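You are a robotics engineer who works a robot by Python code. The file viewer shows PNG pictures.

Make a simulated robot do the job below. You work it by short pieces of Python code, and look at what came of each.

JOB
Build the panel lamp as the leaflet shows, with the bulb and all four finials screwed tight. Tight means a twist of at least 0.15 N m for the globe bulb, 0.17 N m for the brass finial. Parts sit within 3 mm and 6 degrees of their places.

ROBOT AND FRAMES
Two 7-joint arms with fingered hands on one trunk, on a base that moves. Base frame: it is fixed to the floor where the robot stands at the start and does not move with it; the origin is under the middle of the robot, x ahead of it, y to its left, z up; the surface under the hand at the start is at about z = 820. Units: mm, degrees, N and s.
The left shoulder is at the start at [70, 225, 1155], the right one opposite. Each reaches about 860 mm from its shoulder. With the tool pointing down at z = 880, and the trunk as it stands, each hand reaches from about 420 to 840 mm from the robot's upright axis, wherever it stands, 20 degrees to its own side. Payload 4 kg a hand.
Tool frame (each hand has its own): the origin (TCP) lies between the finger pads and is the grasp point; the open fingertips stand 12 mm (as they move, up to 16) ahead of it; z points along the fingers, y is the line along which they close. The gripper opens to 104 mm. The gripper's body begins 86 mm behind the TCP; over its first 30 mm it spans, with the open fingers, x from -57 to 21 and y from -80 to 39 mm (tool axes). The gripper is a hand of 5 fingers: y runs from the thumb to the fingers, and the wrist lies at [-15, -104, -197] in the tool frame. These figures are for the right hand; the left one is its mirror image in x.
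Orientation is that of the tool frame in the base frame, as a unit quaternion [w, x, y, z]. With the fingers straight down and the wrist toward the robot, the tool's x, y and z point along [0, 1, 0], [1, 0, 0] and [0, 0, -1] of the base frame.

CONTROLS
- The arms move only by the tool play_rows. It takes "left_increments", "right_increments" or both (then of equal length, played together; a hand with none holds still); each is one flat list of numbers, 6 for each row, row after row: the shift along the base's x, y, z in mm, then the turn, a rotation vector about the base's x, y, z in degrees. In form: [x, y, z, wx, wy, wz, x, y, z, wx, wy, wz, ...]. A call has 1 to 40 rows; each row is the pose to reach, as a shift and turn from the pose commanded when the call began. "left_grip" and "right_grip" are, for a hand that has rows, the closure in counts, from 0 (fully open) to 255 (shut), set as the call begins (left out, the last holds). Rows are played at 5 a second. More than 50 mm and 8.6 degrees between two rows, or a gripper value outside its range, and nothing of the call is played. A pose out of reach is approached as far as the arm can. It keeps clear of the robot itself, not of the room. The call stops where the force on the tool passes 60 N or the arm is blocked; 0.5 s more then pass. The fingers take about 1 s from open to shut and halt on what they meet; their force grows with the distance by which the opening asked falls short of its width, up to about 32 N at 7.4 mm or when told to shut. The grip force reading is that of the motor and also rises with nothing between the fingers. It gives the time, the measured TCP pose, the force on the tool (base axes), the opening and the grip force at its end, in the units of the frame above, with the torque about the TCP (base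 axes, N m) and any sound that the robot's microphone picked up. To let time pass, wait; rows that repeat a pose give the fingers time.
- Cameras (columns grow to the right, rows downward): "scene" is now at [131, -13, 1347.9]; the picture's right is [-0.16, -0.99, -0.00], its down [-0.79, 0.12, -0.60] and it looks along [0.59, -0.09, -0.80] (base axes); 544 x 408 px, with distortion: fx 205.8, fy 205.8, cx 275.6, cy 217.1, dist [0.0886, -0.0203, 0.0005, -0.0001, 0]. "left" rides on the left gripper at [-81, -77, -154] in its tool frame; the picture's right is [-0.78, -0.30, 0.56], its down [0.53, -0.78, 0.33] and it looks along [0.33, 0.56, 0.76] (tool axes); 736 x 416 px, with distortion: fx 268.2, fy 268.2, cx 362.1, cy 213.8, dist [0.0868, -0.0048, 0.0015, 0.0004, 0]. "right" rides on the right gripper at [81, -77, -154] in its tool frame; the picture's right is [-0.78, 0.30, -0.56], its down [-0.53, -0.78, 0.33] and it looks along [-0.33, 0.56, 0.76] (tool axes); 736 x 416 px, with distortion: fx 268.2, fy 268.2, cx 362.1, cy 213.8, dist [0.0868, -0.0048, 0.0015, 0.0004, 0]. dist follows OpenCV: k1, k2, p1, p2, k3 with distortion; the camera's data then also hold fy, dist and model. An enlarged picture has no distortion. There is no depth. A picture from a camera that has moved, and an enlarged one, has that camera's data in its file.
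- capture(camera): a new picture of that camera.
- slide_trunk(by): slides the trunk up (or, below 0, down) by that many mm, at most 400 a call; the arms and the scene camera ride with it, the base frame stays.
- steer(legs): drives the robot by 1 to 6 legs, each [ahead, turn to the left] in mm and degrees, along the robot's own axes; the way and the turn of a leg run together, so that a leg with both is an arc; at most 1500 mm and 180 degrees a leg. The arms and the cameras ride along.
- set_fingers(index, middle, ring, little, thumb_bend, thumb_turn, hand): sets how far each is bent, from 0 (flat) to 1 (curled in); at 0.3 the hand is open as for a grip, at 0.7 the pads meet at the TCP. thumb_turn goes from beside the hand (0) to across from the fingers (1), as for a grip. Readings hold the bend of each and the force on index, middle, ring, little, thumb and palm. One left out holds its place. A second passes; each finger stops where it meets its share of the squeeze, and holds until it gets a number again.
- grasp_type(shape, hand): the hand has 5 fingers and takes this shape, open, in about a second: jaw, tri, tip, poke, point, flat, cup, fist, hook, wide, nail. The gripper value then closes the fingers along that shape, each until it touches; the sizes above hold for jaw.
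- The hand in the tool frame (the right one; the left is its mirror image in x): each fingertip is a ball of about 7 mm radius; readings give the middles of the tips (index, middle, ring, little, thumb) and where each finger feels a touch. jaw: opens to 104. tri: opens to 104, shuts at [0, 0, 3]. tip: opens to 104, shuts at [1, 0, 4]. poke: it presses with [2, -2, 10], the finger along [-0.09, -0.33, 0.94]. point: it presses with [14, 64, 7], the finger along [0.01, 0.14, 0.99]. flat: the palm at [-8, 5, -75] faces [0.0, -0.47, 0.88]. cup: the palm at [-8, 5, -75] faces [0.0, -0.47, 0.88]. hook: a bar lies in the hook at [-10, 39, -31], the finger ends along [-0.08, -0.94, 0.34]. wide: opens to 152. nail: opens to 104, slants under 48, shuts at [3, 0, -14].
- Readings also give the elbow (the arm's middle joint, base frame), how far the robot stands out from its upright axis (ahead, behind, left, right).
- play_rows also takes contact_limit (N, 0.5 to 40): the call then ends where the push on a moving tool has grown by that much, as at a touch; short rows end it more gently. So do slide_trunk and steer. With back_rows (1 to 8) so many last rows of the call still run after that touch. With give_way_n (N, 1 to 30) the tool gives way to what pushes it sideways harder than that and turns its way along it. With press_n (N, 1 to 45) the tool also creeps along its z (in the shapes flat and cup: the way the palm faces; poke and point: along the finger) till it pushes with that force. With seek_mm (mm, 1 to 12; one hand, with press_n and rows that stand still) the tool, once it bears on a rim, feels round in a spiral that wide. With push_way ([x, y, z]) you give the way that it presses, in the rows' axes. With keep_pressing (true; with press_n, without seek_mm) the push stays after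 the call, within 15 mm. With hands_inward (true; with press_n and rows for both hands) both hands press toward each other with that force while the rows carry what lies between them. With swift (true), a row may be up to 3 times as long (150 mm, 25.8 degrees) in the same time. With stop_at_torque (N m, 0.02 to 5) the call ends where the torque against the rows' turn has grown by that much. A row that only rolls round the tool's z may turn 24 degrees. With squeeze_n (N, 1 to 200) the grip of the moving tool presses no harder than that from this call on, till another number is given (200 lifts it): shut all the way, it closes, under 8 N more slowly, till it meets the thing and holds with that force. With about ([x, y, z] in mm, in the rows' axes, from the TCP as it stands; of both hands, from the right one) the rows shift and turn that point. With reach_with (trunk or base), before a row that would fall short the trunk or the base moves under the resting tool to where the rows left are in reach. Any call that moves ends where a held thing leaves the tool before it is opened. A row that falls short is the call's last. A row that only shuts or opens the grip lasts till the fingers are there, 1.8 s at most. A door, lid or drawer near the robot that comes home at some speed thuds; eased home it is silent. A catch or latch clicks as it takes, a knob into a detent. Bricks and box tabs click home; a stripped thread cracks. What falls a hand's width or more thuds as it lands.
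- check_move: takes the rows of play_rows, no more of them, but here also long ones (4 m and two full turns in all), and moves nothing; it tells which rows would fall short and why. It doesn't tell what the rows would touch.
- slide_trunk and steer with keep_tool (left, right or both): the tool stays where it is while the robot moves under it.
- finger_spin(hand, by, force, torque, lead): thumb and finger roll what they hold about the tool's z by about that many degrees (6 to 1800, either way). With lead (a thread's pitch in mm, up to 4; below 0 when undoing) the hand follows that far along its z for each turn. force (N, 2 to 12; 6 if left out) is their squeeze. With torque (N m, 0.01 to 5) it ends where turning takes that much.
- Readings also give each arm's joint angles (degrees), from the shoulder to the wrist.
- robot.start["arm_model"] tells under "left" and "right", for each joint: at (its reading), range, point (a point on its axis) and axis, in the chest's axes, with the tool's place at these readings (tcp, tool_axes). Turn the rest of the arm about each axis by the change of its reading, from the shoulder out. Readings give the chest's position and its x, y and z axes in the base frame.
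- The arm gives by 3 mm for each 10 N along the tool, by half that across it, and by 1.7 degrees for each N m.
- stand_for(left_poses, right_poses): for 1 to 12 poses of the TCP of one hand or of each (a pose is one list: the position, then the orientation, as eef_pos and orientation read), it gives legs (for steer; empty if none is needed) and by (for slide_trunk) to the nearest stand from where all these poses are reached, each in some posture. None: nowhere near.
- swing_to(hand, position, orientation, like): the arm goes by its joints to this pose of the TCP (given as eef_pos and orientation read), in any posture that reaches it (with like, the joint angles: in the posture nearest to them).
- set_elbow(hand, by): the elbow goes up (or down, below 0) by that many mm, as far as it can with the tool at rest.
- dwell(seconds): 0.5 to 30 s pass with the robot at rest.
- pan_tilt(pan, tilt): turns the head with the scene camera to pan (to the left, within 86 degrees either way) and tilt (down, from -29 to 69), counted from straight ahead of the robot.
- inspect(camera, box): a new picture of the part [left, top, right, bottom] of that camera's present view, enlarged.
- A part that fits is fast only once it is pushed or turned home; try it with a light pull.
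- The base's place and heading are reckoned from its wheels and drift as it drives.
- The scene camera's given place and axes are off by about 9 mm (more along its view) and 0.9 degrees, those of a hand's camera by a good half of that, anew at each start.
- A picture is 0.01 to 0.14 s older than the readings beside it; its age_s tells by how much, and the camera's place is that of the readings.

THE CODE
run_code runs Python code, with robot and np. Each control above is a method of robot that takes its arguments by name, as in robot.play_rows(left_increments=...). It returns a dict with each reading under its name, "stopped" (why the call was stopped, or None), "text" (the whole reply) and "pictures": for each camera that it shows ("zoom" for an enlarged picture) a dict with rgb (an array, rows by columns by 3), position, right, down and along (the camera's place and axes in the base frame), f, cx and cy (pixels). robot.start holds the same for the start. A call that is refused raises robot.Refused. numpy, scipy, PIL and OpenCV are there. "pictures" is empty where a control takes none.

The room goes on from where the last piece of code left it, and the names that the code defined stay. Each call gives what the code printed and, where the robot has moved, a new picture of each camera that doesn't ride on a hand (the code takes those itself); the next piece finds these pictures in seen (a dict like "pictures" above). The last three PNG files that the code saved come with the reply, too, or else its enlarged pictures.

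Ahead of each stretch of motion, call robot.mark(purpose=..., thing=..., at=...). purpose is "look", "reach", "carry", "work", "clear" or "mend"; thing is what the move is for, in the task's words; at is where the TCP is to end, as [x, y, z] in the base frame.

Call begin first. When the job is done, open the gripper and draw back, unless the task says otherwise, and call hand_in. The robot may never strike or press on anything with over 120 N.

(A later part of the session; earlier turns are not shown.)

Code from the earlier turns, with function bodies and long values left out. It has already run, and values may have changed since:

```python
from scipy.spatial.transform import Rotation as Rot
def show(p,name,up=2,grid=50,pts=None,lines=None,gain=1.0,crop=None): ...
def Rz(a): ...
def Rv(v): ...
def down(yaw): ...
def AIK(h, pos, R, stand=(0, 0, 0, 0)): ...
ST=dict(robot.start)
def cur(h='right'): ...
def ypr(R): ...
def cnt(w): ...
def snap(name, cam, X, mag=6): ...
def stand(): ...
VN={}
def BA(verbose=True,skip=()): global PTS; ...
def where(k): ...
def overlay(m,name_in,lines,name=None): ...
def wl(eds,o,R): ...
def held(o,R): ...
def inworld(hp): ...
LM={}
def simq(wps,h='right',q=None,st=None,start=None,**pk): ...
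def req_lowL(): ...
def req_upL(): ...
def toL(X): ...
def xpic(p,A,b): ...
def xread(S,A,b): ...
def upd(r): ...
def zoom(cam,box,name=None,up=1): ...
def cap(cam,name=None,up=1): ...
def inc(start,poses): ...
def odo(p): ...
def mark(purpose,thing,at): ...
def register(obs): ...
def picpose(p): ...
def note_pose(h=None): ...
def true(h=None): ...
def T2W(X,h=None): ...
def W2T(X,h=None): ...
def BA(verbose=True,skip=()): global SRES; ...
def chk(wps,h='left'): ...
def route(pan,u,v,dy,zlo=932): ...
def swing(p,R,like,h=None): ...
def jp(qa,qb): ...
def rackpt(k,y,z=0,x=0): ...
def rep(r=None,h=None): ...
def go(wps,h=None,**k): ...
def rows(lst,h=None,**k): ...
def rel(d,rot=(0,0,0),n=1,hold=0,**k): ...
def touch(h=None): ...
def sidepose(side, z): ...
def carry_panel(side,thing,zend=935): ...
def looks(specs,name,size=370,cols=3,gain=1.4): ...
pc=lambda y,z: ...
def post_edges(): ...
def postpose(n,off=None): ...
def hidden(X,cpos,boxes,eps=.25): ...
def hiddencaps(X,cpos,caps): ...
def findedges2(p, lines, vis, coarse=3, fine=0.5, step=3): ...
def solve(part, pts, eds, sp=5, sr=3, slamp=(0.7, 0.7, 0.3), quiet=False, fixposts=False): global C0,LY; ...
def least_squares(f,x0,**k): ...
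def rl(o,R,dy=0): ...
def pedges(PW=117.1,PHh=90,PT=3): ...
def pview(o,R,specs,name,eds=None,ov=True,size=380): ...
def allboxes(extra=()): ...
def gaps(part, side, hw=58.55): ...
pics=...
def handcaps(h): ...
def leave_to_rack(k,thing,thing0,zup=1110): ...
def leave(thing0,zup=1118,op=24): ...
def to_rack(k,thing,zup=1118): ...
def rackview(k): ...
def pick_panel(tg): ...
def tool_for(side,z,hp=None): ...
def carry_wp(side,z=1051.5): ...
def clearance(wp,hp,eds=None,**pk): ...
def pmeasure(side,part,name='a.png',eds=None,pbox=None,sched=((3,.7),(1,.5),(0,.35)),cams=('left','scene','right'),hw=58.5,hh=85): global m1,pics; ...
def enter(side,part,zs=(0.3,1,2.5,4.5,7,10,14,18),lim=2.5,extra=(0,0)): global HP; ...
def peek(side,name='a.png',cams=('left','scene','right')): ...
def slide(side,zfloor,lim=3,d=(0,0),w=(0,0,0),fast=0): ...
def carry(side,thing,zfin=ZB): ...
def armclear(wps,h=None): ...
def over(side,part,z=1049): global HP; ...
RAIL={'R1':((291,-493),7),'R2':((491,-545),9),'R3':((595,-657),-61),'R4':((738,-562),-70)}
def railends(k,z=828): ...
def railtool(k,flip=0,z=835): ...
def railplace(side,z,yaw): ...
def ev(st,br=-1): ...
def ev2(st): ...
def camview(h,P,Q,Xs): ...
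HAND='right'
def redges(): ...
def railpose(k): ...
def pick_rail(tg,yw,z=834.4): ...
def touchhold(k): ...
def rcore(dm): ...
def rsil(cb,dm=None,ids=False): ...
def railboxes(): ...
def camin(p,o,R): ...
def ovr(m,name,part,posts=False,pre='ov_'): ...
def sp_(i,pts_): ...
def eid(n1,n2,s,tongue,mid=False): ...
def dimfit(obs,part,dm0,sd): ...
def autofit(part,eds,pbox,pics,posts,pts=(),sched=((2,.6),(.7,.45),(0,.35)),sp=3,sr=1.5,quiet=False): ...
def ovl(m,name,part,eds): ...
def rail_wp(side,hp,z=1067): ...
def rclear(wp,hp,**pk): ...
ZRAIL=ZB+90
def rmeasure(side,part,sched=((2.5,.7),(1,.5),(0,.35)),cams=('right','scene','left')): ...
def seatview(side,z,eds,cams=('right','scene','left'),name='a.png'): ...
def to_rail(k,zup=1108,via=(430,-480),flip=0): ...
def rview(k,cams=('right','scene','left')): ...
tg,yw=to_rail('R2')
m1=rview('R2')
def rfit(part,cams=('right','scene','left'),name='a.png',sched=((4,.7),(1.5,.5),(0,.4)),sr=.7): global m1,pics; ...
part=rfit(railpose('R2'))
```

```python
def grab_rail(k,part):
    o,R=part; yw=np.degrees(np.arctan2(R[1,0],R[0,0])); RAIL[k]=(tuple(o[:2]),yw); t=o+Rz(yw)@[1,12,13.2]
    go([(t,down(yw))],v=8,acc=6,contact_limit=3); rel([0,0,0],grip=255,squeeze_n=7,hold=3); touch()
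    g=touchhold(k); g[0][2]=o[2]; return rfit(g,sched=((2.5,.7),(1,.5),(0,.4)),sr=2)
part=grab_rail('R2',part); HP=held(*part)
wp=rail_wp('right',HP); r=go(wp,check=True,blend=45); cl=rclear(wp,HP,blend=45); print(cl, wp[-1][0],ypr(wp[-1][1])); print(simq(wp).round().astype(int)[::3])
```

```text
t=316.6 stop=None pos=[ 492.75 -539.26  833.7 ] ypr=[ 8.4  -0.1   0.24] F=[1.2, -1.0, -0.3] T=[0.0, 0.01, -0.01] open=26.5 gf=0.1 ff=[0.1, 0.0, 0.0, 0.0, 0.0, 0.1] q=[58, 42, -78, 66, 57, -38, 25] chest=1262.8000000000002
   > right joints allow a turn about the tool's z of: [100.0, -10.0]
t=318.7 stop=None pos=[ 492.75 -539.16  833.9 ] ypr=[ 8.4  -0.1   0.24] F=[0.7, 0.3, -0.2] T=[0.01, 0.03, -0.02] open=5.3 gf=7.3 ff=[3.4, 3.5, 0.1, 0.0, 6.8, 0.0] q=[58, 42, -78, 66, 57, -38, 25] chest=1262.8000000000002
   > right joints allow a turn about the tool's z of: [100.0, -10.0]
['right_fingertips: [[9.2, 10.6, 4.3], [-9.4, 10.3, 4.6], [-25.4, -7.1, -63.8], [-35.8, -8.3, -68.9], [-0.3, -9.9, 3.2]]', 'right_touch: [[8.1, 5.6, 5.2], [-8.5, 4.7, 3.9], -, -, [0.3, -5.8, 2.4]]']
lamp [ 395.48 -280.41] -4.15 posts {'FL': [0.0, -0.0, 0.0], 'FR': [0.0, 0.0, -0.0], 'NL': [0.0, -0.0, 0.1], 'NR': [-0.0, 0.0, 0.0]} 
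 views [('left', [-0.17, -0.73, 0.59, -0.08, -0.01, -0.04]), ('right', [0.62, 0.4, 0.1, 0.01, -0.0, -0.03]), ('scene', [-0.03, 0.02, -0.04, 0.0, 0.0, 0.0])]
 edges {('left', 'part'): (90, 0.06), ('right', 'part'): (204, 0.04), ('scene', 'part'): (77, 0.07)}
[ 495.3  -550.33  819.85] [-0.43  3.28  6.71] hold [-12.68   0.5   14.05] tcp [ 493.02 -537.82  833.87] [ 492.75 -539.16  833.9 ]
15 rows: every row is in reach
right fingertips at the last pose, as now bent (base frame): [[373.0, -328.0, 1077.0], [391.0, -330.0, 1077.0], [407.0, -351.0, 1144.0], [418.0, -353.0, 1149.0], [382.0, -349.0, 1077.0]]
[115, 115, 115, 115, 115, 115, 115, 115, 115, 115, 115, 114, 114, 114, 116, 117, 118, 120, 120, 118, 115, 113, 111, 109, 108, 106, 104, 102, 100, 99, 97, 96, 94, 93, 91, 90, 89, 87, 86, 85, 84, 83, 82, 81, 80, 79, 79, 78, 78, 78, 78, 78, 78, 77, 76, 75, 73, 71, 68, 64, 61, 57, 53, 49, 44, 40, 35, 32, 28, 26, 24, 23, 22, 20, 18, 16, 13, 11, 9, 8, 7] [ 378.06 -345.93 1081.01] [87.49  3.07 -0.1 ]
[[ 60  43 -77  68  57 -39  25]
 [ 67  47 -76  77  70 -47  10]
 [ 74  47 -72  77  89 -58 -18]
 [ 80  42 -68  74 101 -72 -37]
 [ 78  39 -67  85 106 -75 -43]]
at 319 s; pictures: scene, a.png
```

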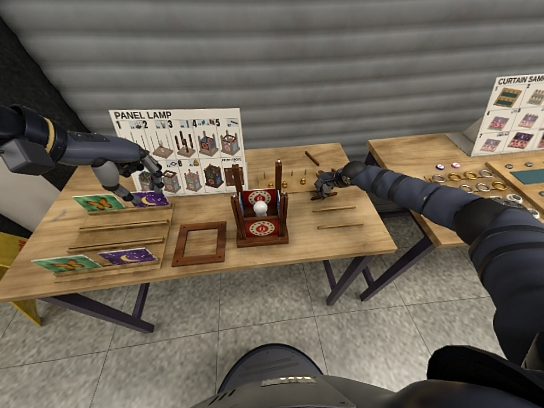

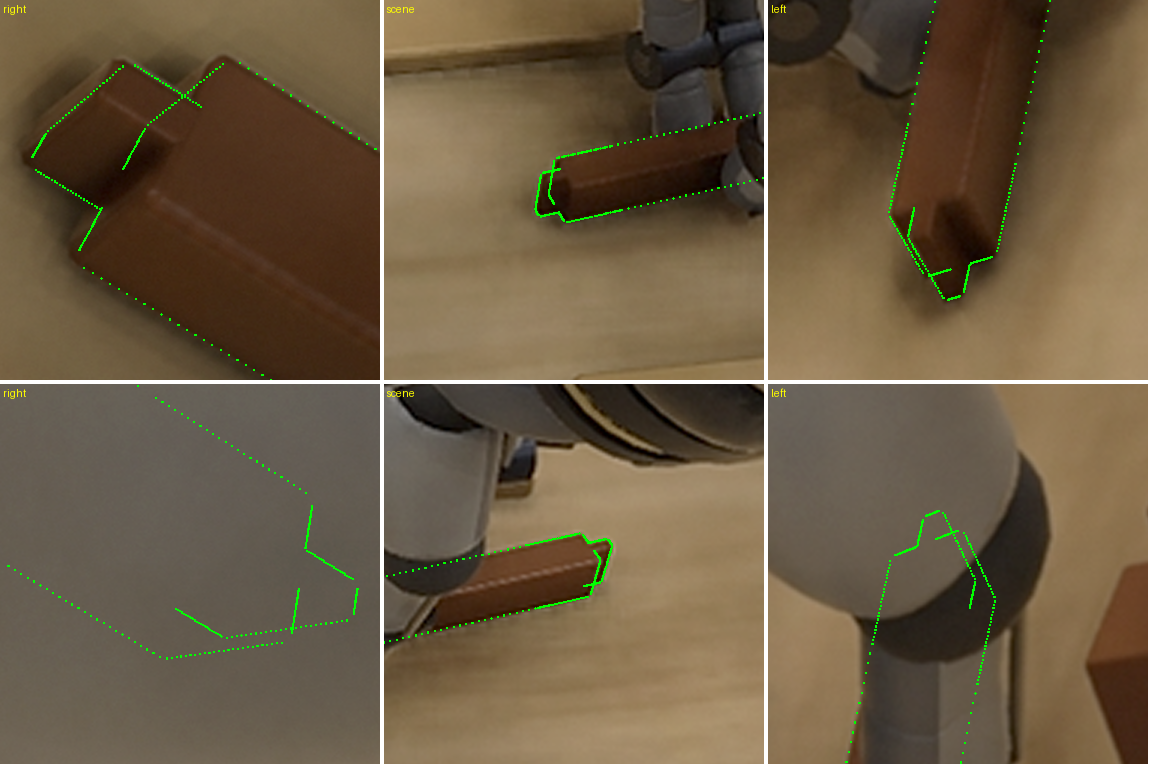

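```python
o,R=part; yw=np.degrees(np.arctan2(R[1,0],R[0,0]))
R2_=Rz(yw)@Rv([0,28,0]); c=o+R@[0,0,6]; c[2]=820.9+7.3; g=(c-R2_@[0,0,6],R2_)
part=rfit(g,sched=((2.5,.7),(1,.5),(0,.4)),sr=8); print(np.degrees(Rot.from_matrix(Rz(-yw)@part[1]).as_rotvec()))
m2=looks([('right',o+R@[0,52,6],1.6),('left',o+R@[0,52,6],4),('right',true()[0],.9)],'b.png')
```

```text
lamp [ 395.48 -280.41] -4.15 posts {'FL': [0.0, -0.0, 0.0], 'FR': [0.0, 0.0, -0.0], 'NL': [0.0, -0.0, 0.0], 'NR': [-0.0, 0.0, 0.0]} 
 views [('left', [-0.43, -0.24, 0.23, -0.04, 0.02, -0.02]), ('right', [0.19, 0.44, -0.67, 0.01, -0.01, -0.02]), ('scene', [0.02, -0.01, 0.02, -0.0, -0.0, 0.0])]
 edges {('left', 'part'): (95, 0.13), ('right', 'part'): (237, 0.04), ('scene', 'part'): (90, 0.11)}
[ 492.29 -548.69  823.64] [0.12 4.01 7.05] hold [-10.74  -1.86   9.48] tcp [ 492.6  -537.78  833.09] [ 492.75 -539.16  833.9 ]
[0.35 4.   0.35]
at 319 s; pictures: a.png, b.png
```

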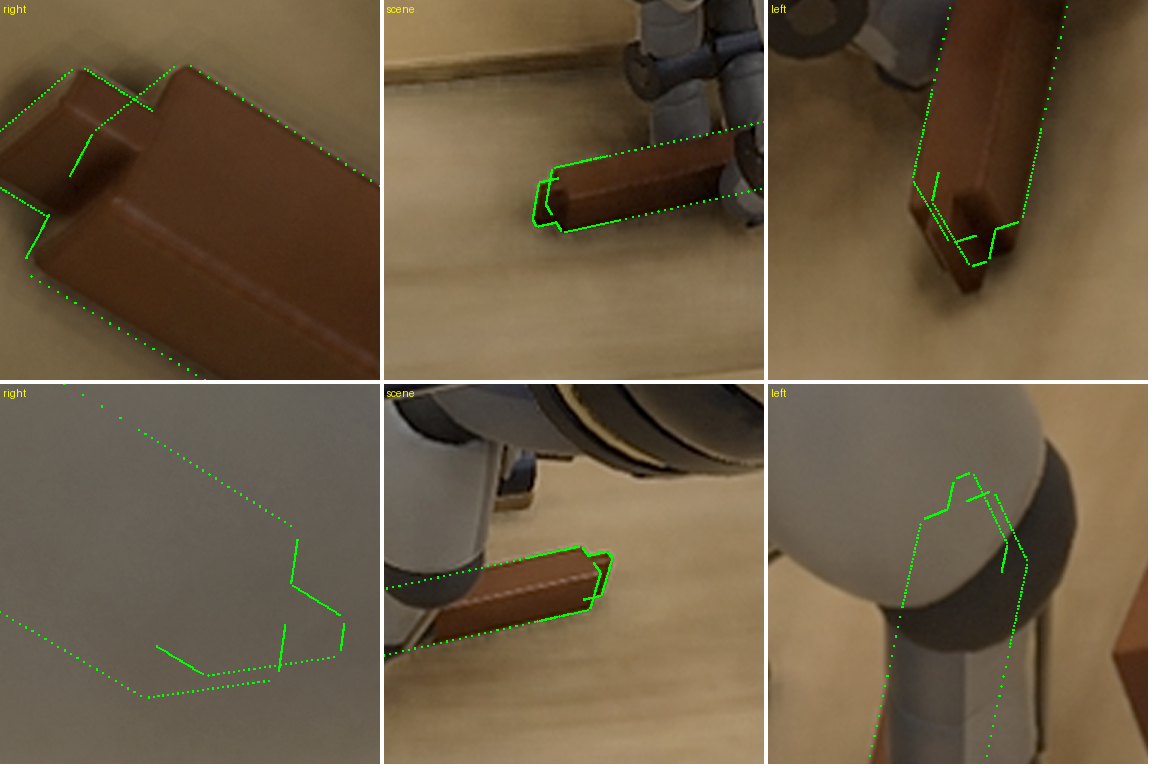

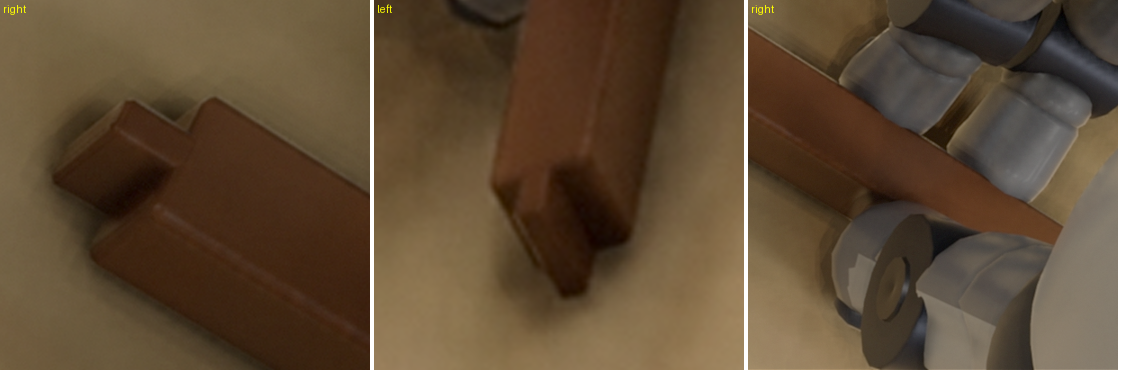

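```python
for c_ in('right','scene'): VN.pop((c_,ST['t']),None)
VN[('left',ST['t'])]=np.array([-0.42,-0.89,0.79,-0.12,0,-0.06])
g=(np.array([493.6,-549.6,821.3]),Rz(6.8)@Rv([0,6,0]))
part=rfit(g,sched=((1.5,.7),(.7,.5),(0,.4)),sr=3); HP=held(*part)
wp=rail_wp('right',HP); r=go(wp,check=True,blend=45); cl=rclear(wp,HP,blend=45); print(min(cl[:-8]), wp[-1][0],ypr(wp[-1][1]))
```

```text
lamp [ 395.48 -280.41] -4.15 posts {'FL': [0.0, -0.0, 0.0], 'FR': [0.0, 0.0, -0.0], 'NL': [0.0, -0.0, 0.0], 'NR': [-0.0, 0.0, 0.0]} 
 views [('left', [-0.22, -0.79, 0.59, -0.09, -0.01, -0.05]), ('right', [0.48, -0.1, 0.17, 0.01, 0.0, -0.03]), ('scene', [-0.02, 0.06, -0.05, 0.01, 0.0, 0.0])]
 edges {('left', 'part'): (96, 0.06), ('right', 'part'): (186, 0.04), ('scene', 'part'): (79, 0.08)}
[ 494.85 -549.89  820.42] [-0.4   2.94  6.72] hold [-11.72   0.32  13.53] tcp [ 492.89 -538.31  833.93] [ 492.75 -539.16  833.9 ]
15 rows: every row is in reach
right fingertips at the last pose, as now bent (base frame): [[374.0, -327.0, 1076.0], [392.0, -329.0, 1076.0], [408.0, -350.0, 1143.0], [419.0, -352.0, 1148.0], [383.0, -349.0, 1076.0]]
22 [ 379.03 -345.68 1080.51] [87.48  2.73 -0.09]
at 319 s; pictures: scene, a.png
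```

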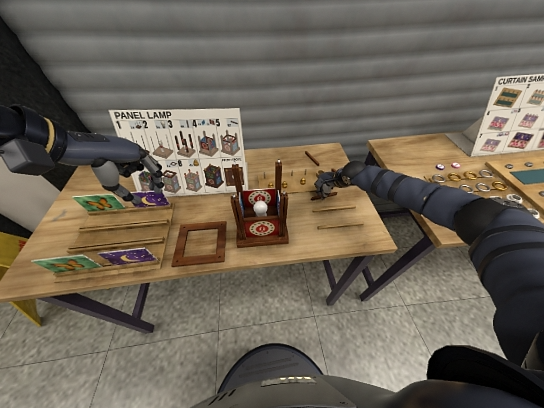

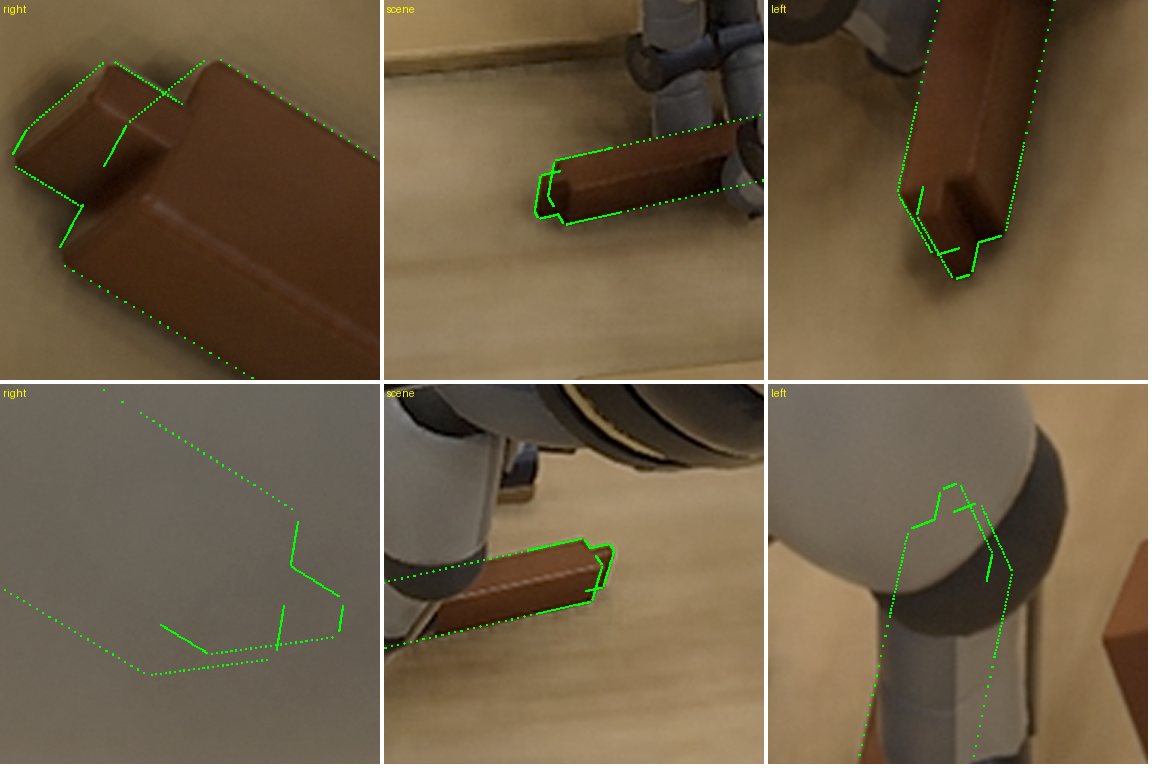

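```python
mark('carry','rail',tool_for('right',ZRAIL,HP)[0]); go(wp,blend=45,v=38); touch()
part=rmeasure('right',inworld(HP))
```

```text
t=322.3 stop=None pos=[ 379.24 -344.26 1079.9 ] ypr=[87.51  2.88  0.51] F=[-0.1, 0.0, 0.7] T=[-0.03, 0.01, -0.01] open=5.3 gf=7.2 ff=[3.5, 3.4, 0.1, 0.0, 6.7, 0.1] q=[76, 38, -67, 86, 106, -74, -44] chest=1262.6000000000001
   > right joints allow a turn about the tool's z of: [210.0, -120.0]
['right_fingertips: [[9.2, 10.6, 4.3], [-9.4, 10.3, 4.6], [-24.3, -4.1, -65.7], [-36.6, -4.8, -71.6], [-0.3, -9.9, 3.2]]', 'right_touch: [[8.8, 6.2, 3.6], [-8.8, 4.6, 4.2], -, -, [0.0, -5.5, 2.9]]']
lamp [ 395.48 -280.28] -3.86 posts {'FL': [0.0, -0.0, 0.0], 'FR': [0.1, 0.2, -0.5], 'NL': [0.0, -0.0, 0.0], 'NR': [-0.1, -0.2, -0.1]} 
 views [('left', [0.14, -1.14, 0.85, -0.06, -0.06, -0.1]), ('right', [-1.47, 0.95, -0.36, 0.01, 0.04, 0.03]), ('scene', [0.09, 0.01, 0.04, -0.0, -0.0, 0.01])]
 edges {('left', 'part'): (151, 0.05), ('left', 'FR'): (114, 0.11), ('left', 'NR'): (169, 0.06), ('right', 'part'): (110, 0.06), ('right', 'NR'): (215, 0.1), ('scene', 'part'): (107, 0.09), ('scene', 'NR'): (59, 0.09)}
part in lamp [  -0.47  -64.49 1068.33] rot [ 0.75  1.64 -0.07]
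NR across 0.74  room 0.59  height 24.25
FR across 0.21  room 1.52  height 20.90
hold [-11.28  -0.51  11.33]
at 322 s; pictures: scene, a.png, ov_a.png
```

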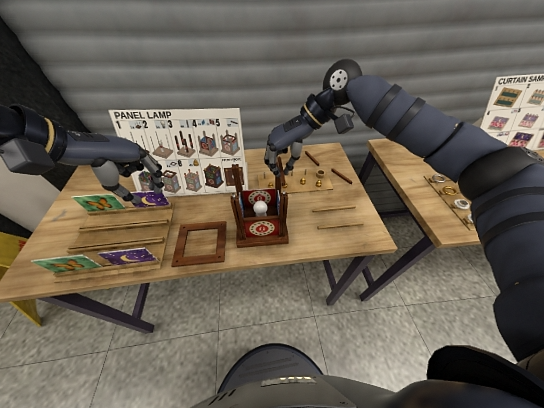

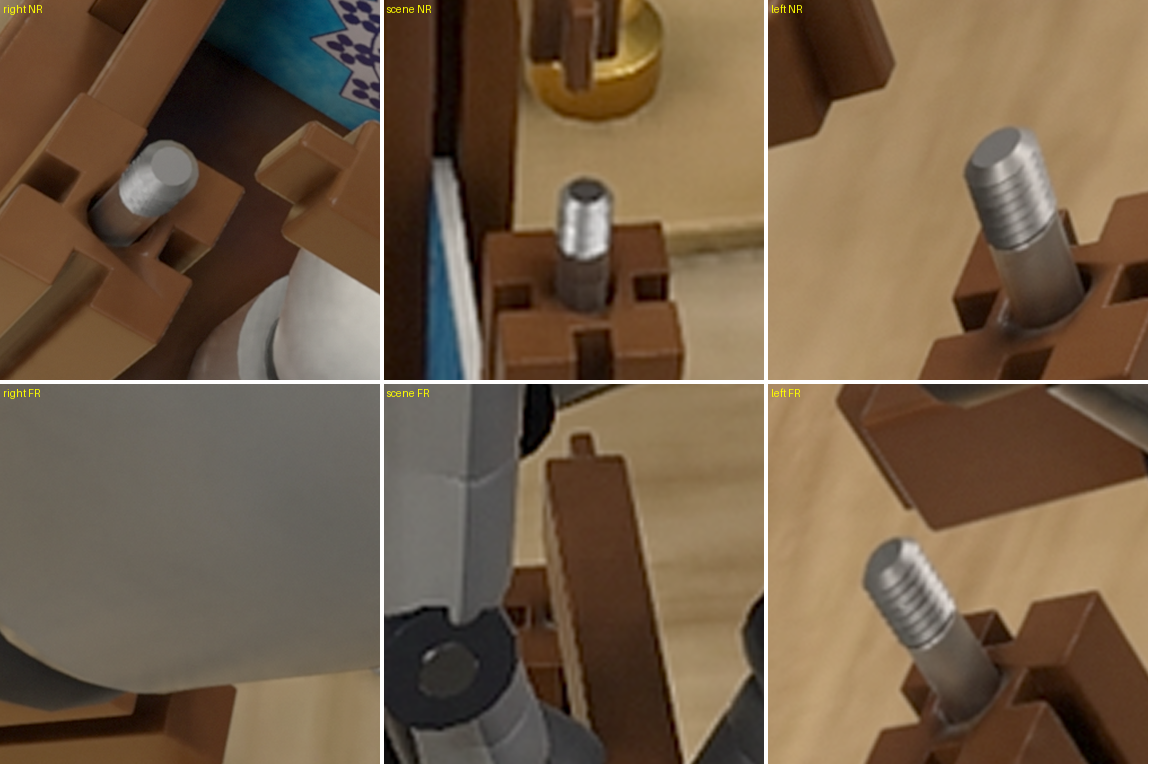

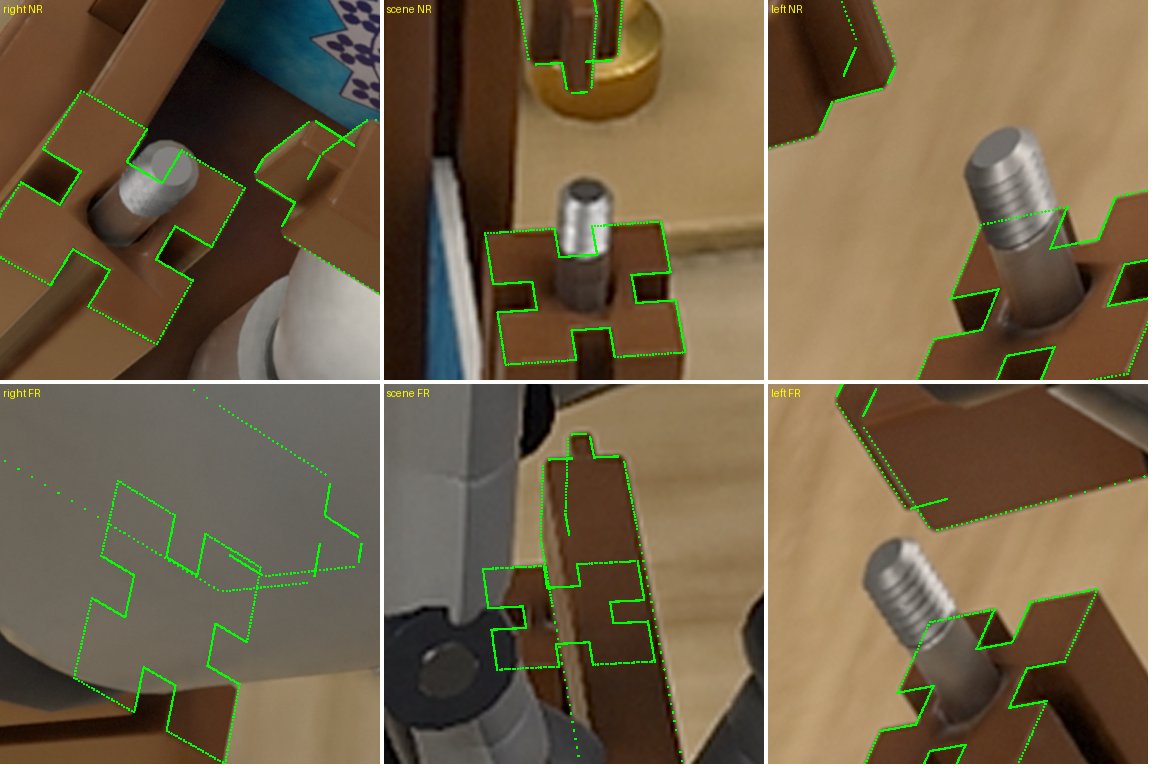

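```python
over('right',part); part=rmeasure('right',inworld(HP),sched=((2,.6),(.7,.45),(0,.35)))
```

```text
t=323.2 stop=None pos=[ 379.64 -343.96 1059.3 ] ypr=[87.51  2.03 -1.31] F=[0.2, -0.3, 0.2] T=[-0.02, 0.03, -0.02] open=5.3 gf=6.6 ff=[3.3, 3.3, 0.1, 0.1, 6.7, 0.0] q=[74, 38, -68, 87, 103, -72, -45] chest=1262.6000000000001
   > right joints allow a turn about the tool's z of: [200.0, -130.0]
lamp [ 395.38 -280.36] -3.86 posts {'FL': [0.0, -0.0, 0.0], 'FR': [0.2, 0.1, -0.6], 'NL': [0.0, -0.0, 0.0], 'NR': [-0.2, -0.1, 0.0]} 
 views [('left', [-0.18, -0.91, 1.01, -0.07, -0.04, -0.09]), ('right', [-1.1, 0.13, 0.18, 0.01, 0.01, 0.02]), ('scene', [0.08, 0.05, 0.01, 0.0, -0.0, 0.01])]
 edges {('left', 'part'): (150, 0.05), ('left', 'FR'): (93, 0.1), ('left', 'NR'): (165, 0.06), ('right', 'part'): (106, 0.03), ('right', 'NR'): (234, 0.07), ('scene', 'part'): (101, 0.13), ('scene', 'FR'): (40, 0.2), ('scene', 'NR'): (69, 0.12)}
part in lamp [  -0.04  -65.15 1048.74] rot [ 0.48 -0.3  -0.08]
NR across 0.02  room 1.08  height 2.67
FR across -0.37  room 1.15  height 3.28
hold [-11.38  -0.28  11.83]
at 323 s; pictures: scene, a.png, ov_a.png
```

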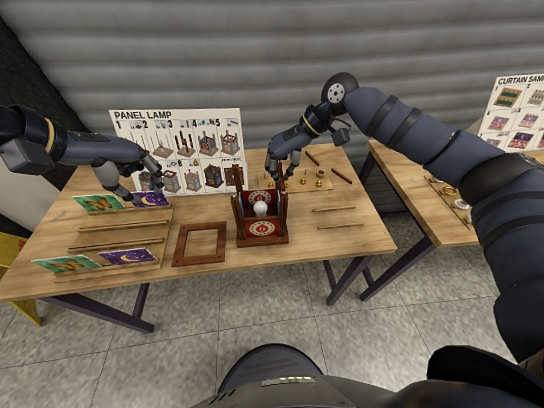

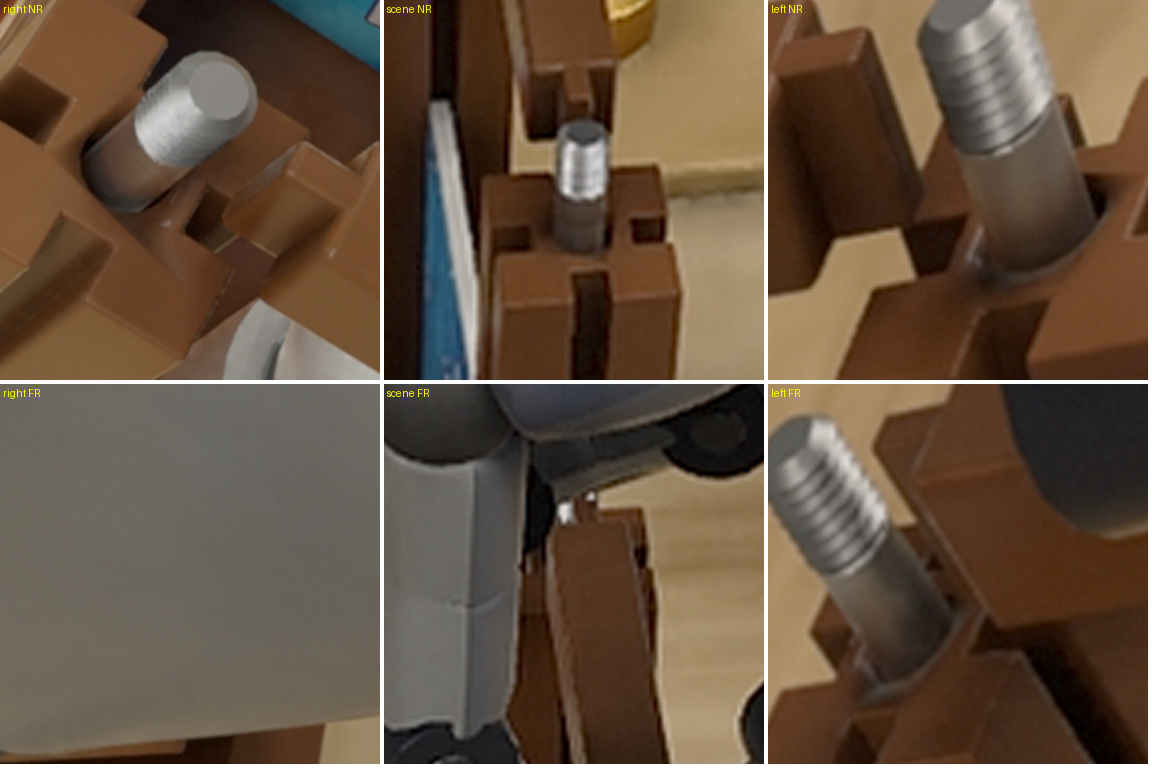

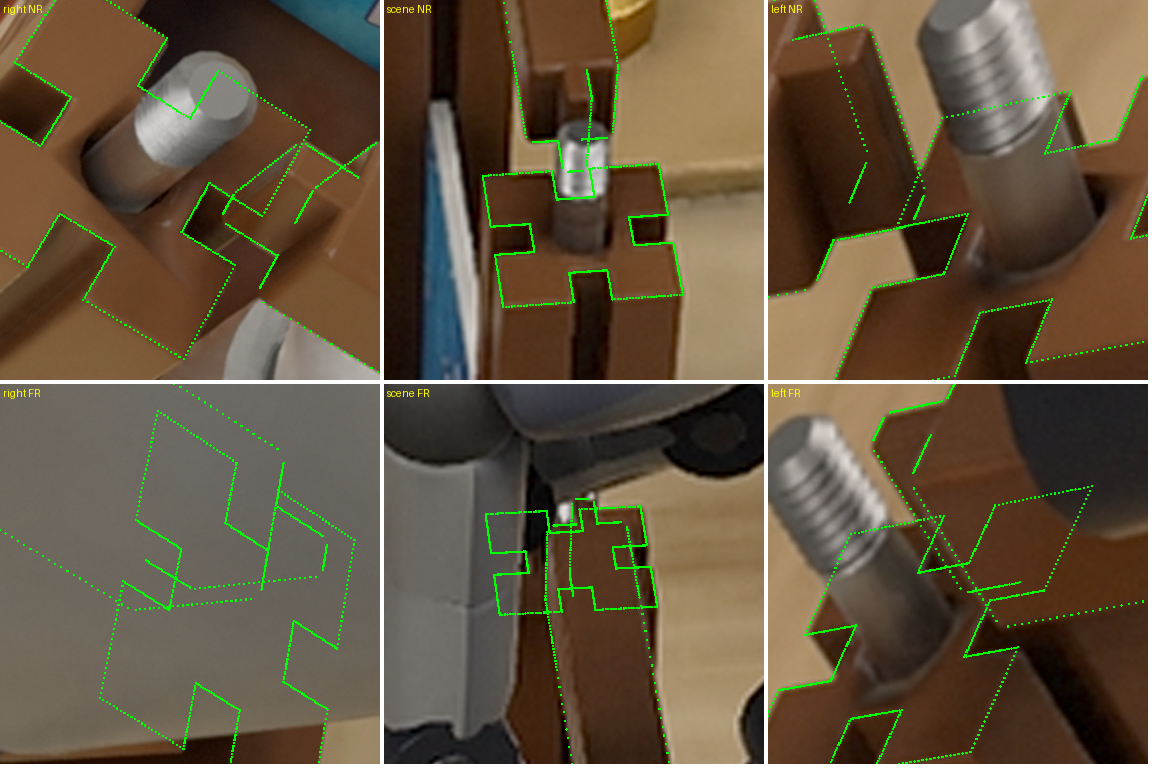

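```python
def rail_in(side,part):
    global m1
    r=enter(side,part,zs=(0.7,2,3.5,5.5,8,11,15,19,23),lim=1.8); touch(); m1=peek(side,'b.png',cams=('right','scene','left'))
    if not r['stopped'] and abs(r['right_contact_force'][2])<1.5:
        r=slide(side,ZRAIL,lim=2.5); touch(); m1=seatview(side,ZRAIL,rsil)
rail_in('right',part)
```

```text
NR across 0.02  room 1.08  height 2.67
FR across -0.37  room 1.15  height 3.28
shift [0.04 0.13 0.  ] yaw 0.19
t=325.4 stop=None pos=[ 380.83 -345.07 1037.2 ] ypr=[87.51  2.03 -1.31] F=[0.0, 0.2, -0.2] T=[-0.01, 0.0, -0.03] open=5.2 gf=6.6 ff=[3.3, 3.5, 0.0, 0.0, 6.9, 0.0] q=[72, 38, -68, 87, 102, -70, -46] chest=1262.6000000000001
   > right joints allow a turn about the tool's z of: [200.0, -130.0]
part in lamp [   1.09  -65.23 1025.58] rot [ 0.37 -0.21 -0.08]
['right_fingertips: [[9.0, 9.7, 4.7], [-9.4, 10.3, 4.6], [-24.3, -4.1, -65.7], [-36.6, -4.8, -71.6], [-0.3, -9.9, 3.2]]', 'right_touch: [[9.6, 4.8, 4.1], [-9.3, 5.1, 4.2], -, -, [0.5, -5.2, 2.5]]']
t=330.1 stop=stopped in row 20 (right hand): the force on the tool changed by as much as was asked; the commanded pose now lies on the row's line, as far along as the tool got pos=[ 379.43 -345.46  952.9 ] ypr=[88.08  2.04 -1.3 ] F=[0.6, -0.1, 1.9] T=[0.0, 0.06, 0.02] open=5.0 gf=7.1 ff=[3.9, 3.3, 0.1, 0.0, 7.0, 0.1] q=[64, 37, -71, 83, 99, -64, -53] chest=1263.0000000000002
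   > right joints allow a turn about the tool's z of: [200.0, -130.0]
   > stopped in row 20 (right hand): the force on the tool changed by as much as was asked; the commanded pose now lies on the row's line, as far along as the tool got
part in lamp [  0.02 -64.92 941.68] rot [ 0.39 -0.26  0.48]
['right_fingertips: [[9.0, 9.7, 4.7], [-9.4, 10.3, 4.6], [-24.3, -4.1, -65.7], [-36.6, -4.8, -71.6], [0.7, -11.2, 3.4]]', 'right_touch: [[8.7, 4.7, 3.9], [-7.6, 4.4, 4.1], -, -, [0.0, -5.6, 2.5]]']
at 330 s; pictures: scene, b.png, a.png
```

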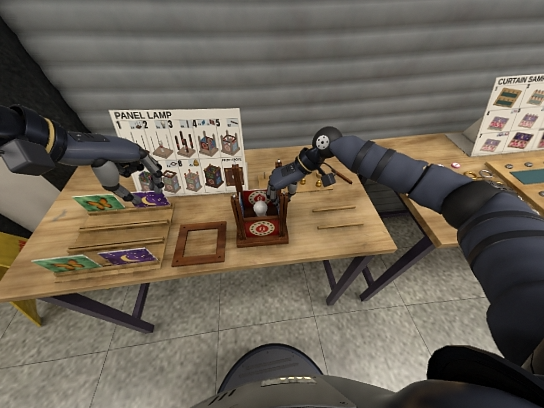

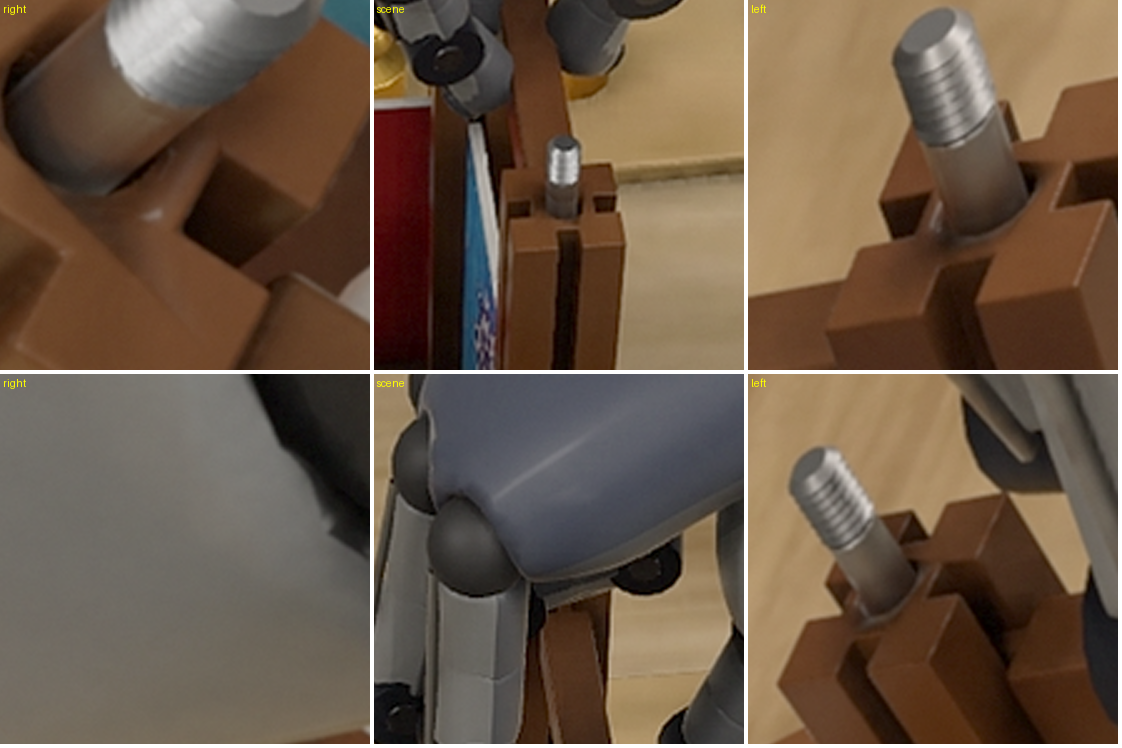

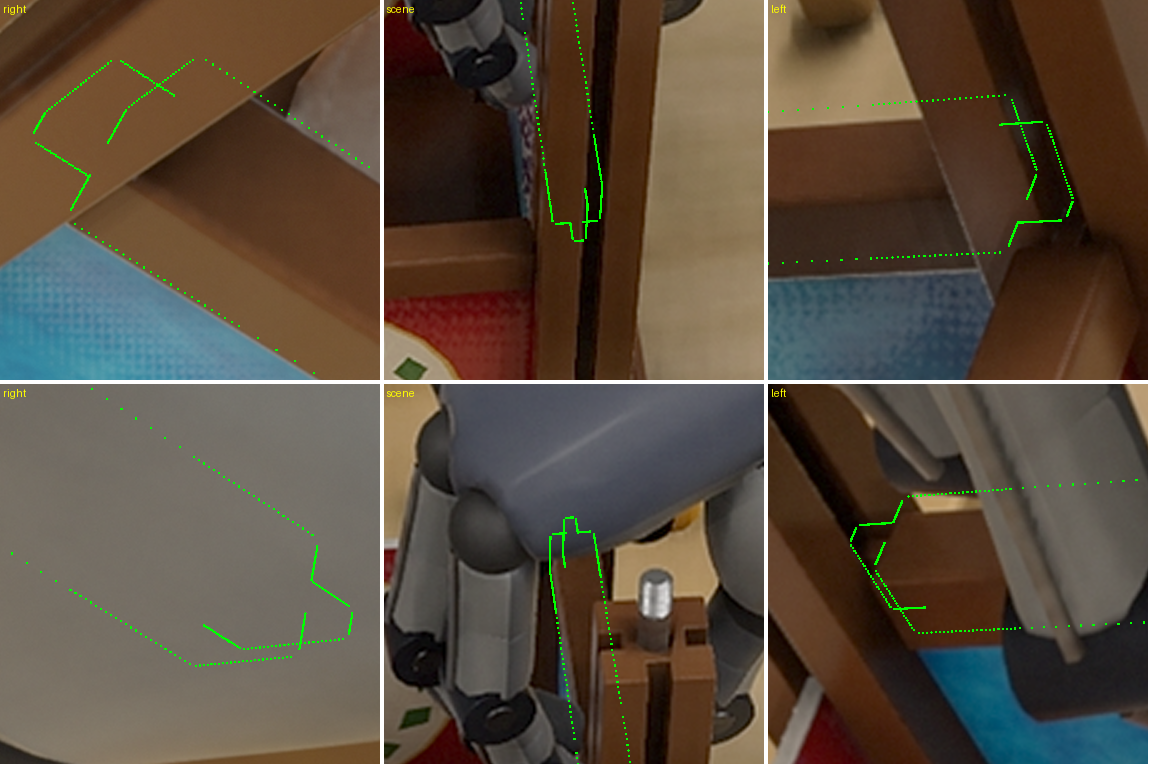

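```python
def arc(s0,d,th,tr):
    a=np.radians(th); h=np.radians(s0[2]); c=d*(np.sinc(a/2/np.pi)); return (s0[0]+c*np.cos(h+a/2),s0[1]+c*np.sin(h+a/2),s0[2]+th,tr)
def bq(h,p,yaw,st):
    q,el,mg=AIK(h,np.array(p,float),down(yaw),st)
    if not len(q): return (-1,)
    ok=(q[:,1]<88)&(q[:,5]<0)&(np.abs(q[:,2])<125)
    if not ok.any(): return (-1,)
    i=np.argmax(np.where(ok,mg,-9)); return int(mg[i]),int(q[i,3])
sQ=stand()
for d in(190,215,240):
  for th in(0,-12,-24):
    for tr in(0,40,100):
        st=arc(sQ,d,th,tr)
        print(d,th,tr,'R3f',bq('right',*railtool('R3',1),st),'R3',bq('right',*railtool('R3',0),st),'R4',bq('right',*railtool('R4',0),st),'far',[bq('right',*railplace('far',z,0),st)[0] for z in(955,1095)],'left',[bq('right',*railplace('left',z,90),st)[0] for z in(955,1095)])
```

```text
190 0 0 R3f (-1,) R3 (36, 88) R4 (25, 27) far [18, 24] left [21, 27]
190 0 40 R3f (-1,) R3 (39, 85) R4 (-1,) far [18, 21] left [22, 24]
190 0 100 R3f (-1,) R3 (44, 78) R4 (-1,) far [21, 18] left [24, 22]
190 -12 0 R3f (-1,) R3 (37, 75) R4 (-1,) far [29, 31] left [34, 37]
190 -12 40 R3f (-1,) R3 (39, 72) R4 (-1,) far [29, 30] left [34, 37]
190 -12 100 R3f (-1,) R3 (44, 64) R4 (-1,) far [29, 30] left [37, 34]
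190 -24 0 R3f (-1,) R3 (32, 57) R4 (-1,) far [14, 16] left [19, 19]
190 -24 40 R3f (-1,) R3 (30, 53) R4 (-1,) far [14, 15] left [19, 19]
190 -24 100 R3f (-1,) R3 (26, 43) R4 (-1,) far [15, 14] left [19, 19]
215 0 0 R3f (18, 34) R3 (35, 94) R4 (36, 44) far [14, 20] left [16, 22]
215 0 40 R3f (19, 26) R3 (38, 91) R4 (37, 39) far [14, 17] left [17, 19]
215 0 100 R3f (-1,) R3 (42, 84) R4 (21, 23) far [17, 14] left [20, 17]
215 -12 0 R3f (-1,) R3 (36, 83) R4 (-1,) far [26, 31] left [29, 35]
215 -12 40 R3f (-1,) R3 (37, 79) R4 (-1,) far [27, 29] left [30, 32]
215 -12 100 R3f (-1,) R3 (42, 72) R4 (-1,) far [28, 27] left [32, 30]
215 -24 0 R3f (-1,) R3 (35, 67) R4 (-1,) far [14, 16] left [19, 20]
215 -24 40 R3f (-1,) R3 (35, 63) R4 (-1,) far [14, 15] left [20, 20]
215 -24 100 R3f (-1,) R3 (32, 55) R4 (-1,) far [15, 14] left [20, 20]
240 0 0 R3f (23, 47) R3 (33, 100) R4 (33, 56) far [10, 16] left [12, 18]
240 0 40 R3f (24, 42) R3 (36, 97) R4 (37, 52) far [10, 13] left [13, 15]
240 0 100 R3f (24, 28) R3 (41, 90) R4 (40, 42) far [13, 10] left [15, 12]
240 -12 0 R3f (17, 27) R3 (35, 89) R4 (20, 25) far [22, 28] left [25, 30]
240 -12 40 R3f (-1,) R3 (35, 86) R4 (-1,) far [23, 25] left [25, 27]
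240 -12 100 R3f (-1,) R3 (39, 80) R4 (-1,) far [25, 23] left [28, 25]
240 -24 0 R3f (-1,) R3 (35, 75) R4 (-1,) far [13, 16] left [19, 21]
240 -24 40 R3f (-1,) R3 (37, 71) R4 (-1,) far [14, 15] left [20, 20]
240 -24 100 R3f (-1,) R3 (36, 64) R4 (-1,) far [15, 13] left [20, 20]
at 330 s; pictures: none, as the robot has not moved
```

```python
P,Q=true(); tg,yw=railtool('R3',1); pre=np.array([tg[0]-228,tg[1]+2,1050])
wp=[([P[0],P[1],1095],Q),([P[0],-470,1100],down(98)),(pre,down(yw))]; r=go(wp,check=True); print(simq(wp).round().astype(int)[::3])
if 'every row is in reach' in r['text']:
    mark('clear','rail',[P[0],P[1],1095]); rel([0,0,0],grip=cnt(28),hold=1,quiet=True); mark('reach','rail',tg); go(wp,v=38)
    m2=seatview('right',ZRAIL,rsil,cams=('scene','left'),name='b.png')
```

```text
14 rows: every row is in reach
right fingertips at the last pose, as now bent (base frame): [[351.0, -654.0, 1047.0], [367.0, -645.0, 1047.0], [387.0, -650.0, 1117.0], [398.0, -645.0, 1122.0], [368.0, -668.0, 1048.0]]
[[  66   37  -70   84  100  -65  -52]
 [  75   39  -67   87  104  -74  -45]
 [  78   45  -64   79  112  -88  -63]
 [  77   50  -64   66  113 -102  -89]
 [  78   50  -66   51  109 -113 -112]]
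t=335.3 stop=None pos=[ 359.02 -662.49 1051.7 ] ypr=[118.65   0.33   0.08] F=[0.5, -0.5, -0.2] T=[-0.02, 0.01, -0.02] open=28.2 gf=0.0 ff=[0.0, 0.1, 0.0, 0.1, 0.0, 0.1] q=[77, 50, -65, 48, 107, -114, -114] chest=1265.7000000000003
   > right joints allow a turn about the tool's z of: [280.0, -60.0]
at 335 s; pictures: scene, b.png
```

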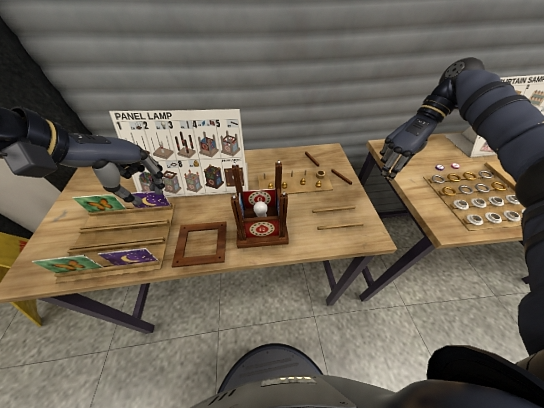

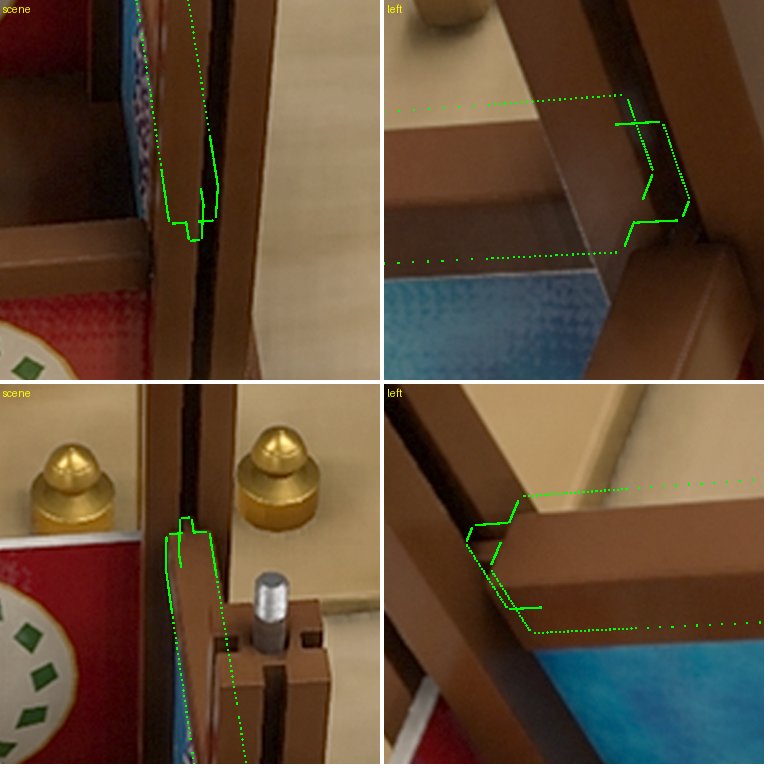

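```python
r=upd(robot.steer(legs=[[228,0]])); rep(r); r=upd(robot.slide_trunk(by=-70)); rep(r); print(stand())
print(list(LM.keys()),[k for k in PTS])
f=cap('scene'); show(f,'b.png',up=2,gain=1.2,pts=np.array([where(k) for k in LM]))
```

```text
t=337.6 stop=None pos=[ 582.01 -664.88 1052.4 ] ypr=[118.62   0.14  -0.08] F=[-0.8, -1.4, -0.3] T=[-0.02, 0.03, -0.01] open=28.2 gf=0.1 ff=[0.0, 0.0, 0.0, 0.0, 0.0, 0.0] q=[77, 50, -65, 49, 107, -114, -114] chest=1265.1000000000001
t=339.1 stop=None pos=[ 583.92 -664.08  982.3 ] ypr=[118.62   0.14  -0.08] F=[-0.7, 0.1, 0.6] T=[-0.02, 0.01, 0.0] open=28.2 gf=0.1 ff=[0.1, 0.0, 0.0, 0.1, 0.1, 0.1] q=[77, 50, -64, 48, 107, -114, -114] chest=1195.7000000000003
(np.float64(50.40375594289868), np.float64(-238.81026657413224), np.float64(-0.5102272218079208), np.float64(41.100000000000364))
['rodFL', 'FL++', 'FL+-', 'FL-+', 'FL--', 'rodFR', 'FR++', 'FR+-', 'FR-+', 'FR--', 'rodNL', 'NL++', 'NL+-', 'NL-+', 'NL--', 'rodNR', 'NR++', 'NR+-', 'NR-+', 'NR--'] ['FL++', 'FL+-', 'FL--', 'FL-+', 'FR++', 'FR--', 'FR-+', 'NL++', 'NL--', 'NL-+', 'NR++', 'NR--', 'NR-+', 'sock', 'rodFR', 'rodNR', 'p1', 'p2', 'p3', 'p4', 'trayNL', 'p1b-+', 'p1b--', 'hFR', 'frFR', 'frFL', 'friFR', 'L0lit', 'L0ring', 'L0mid', 'L0th', 'L0ind', 'R0ind', 'R0mid', 'R0ring', 'R0th', 'moonF-', 'f2', 'f4', 'p3b-+', 'p3b--', 'tipright0_6.9', 'tipright4_6.9', 'p4b--', 'p4b-+', 'rodNL', 'hFL', 'hNL', 'hNR', 'rodFL', 'f1', 'FR+-', 'NL+-', 'NR+-', 'FL++0', 'FL+-0', 'FL--0', 'FL-+0', 'FR++0', 'FR--0', 'FR-+0', 'NL++0', 'NL--0', 'NL-+0', 'NR++0', 'NR--0', 'NR-+0', 'sock0', 'rodFR0', 'rodNR0', 'rodNL0', 'rodFL0', 'rd2-', 'rd2+', 'rd1-', 'rd1+']
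at 339 s; pictures: scene, b.png
```

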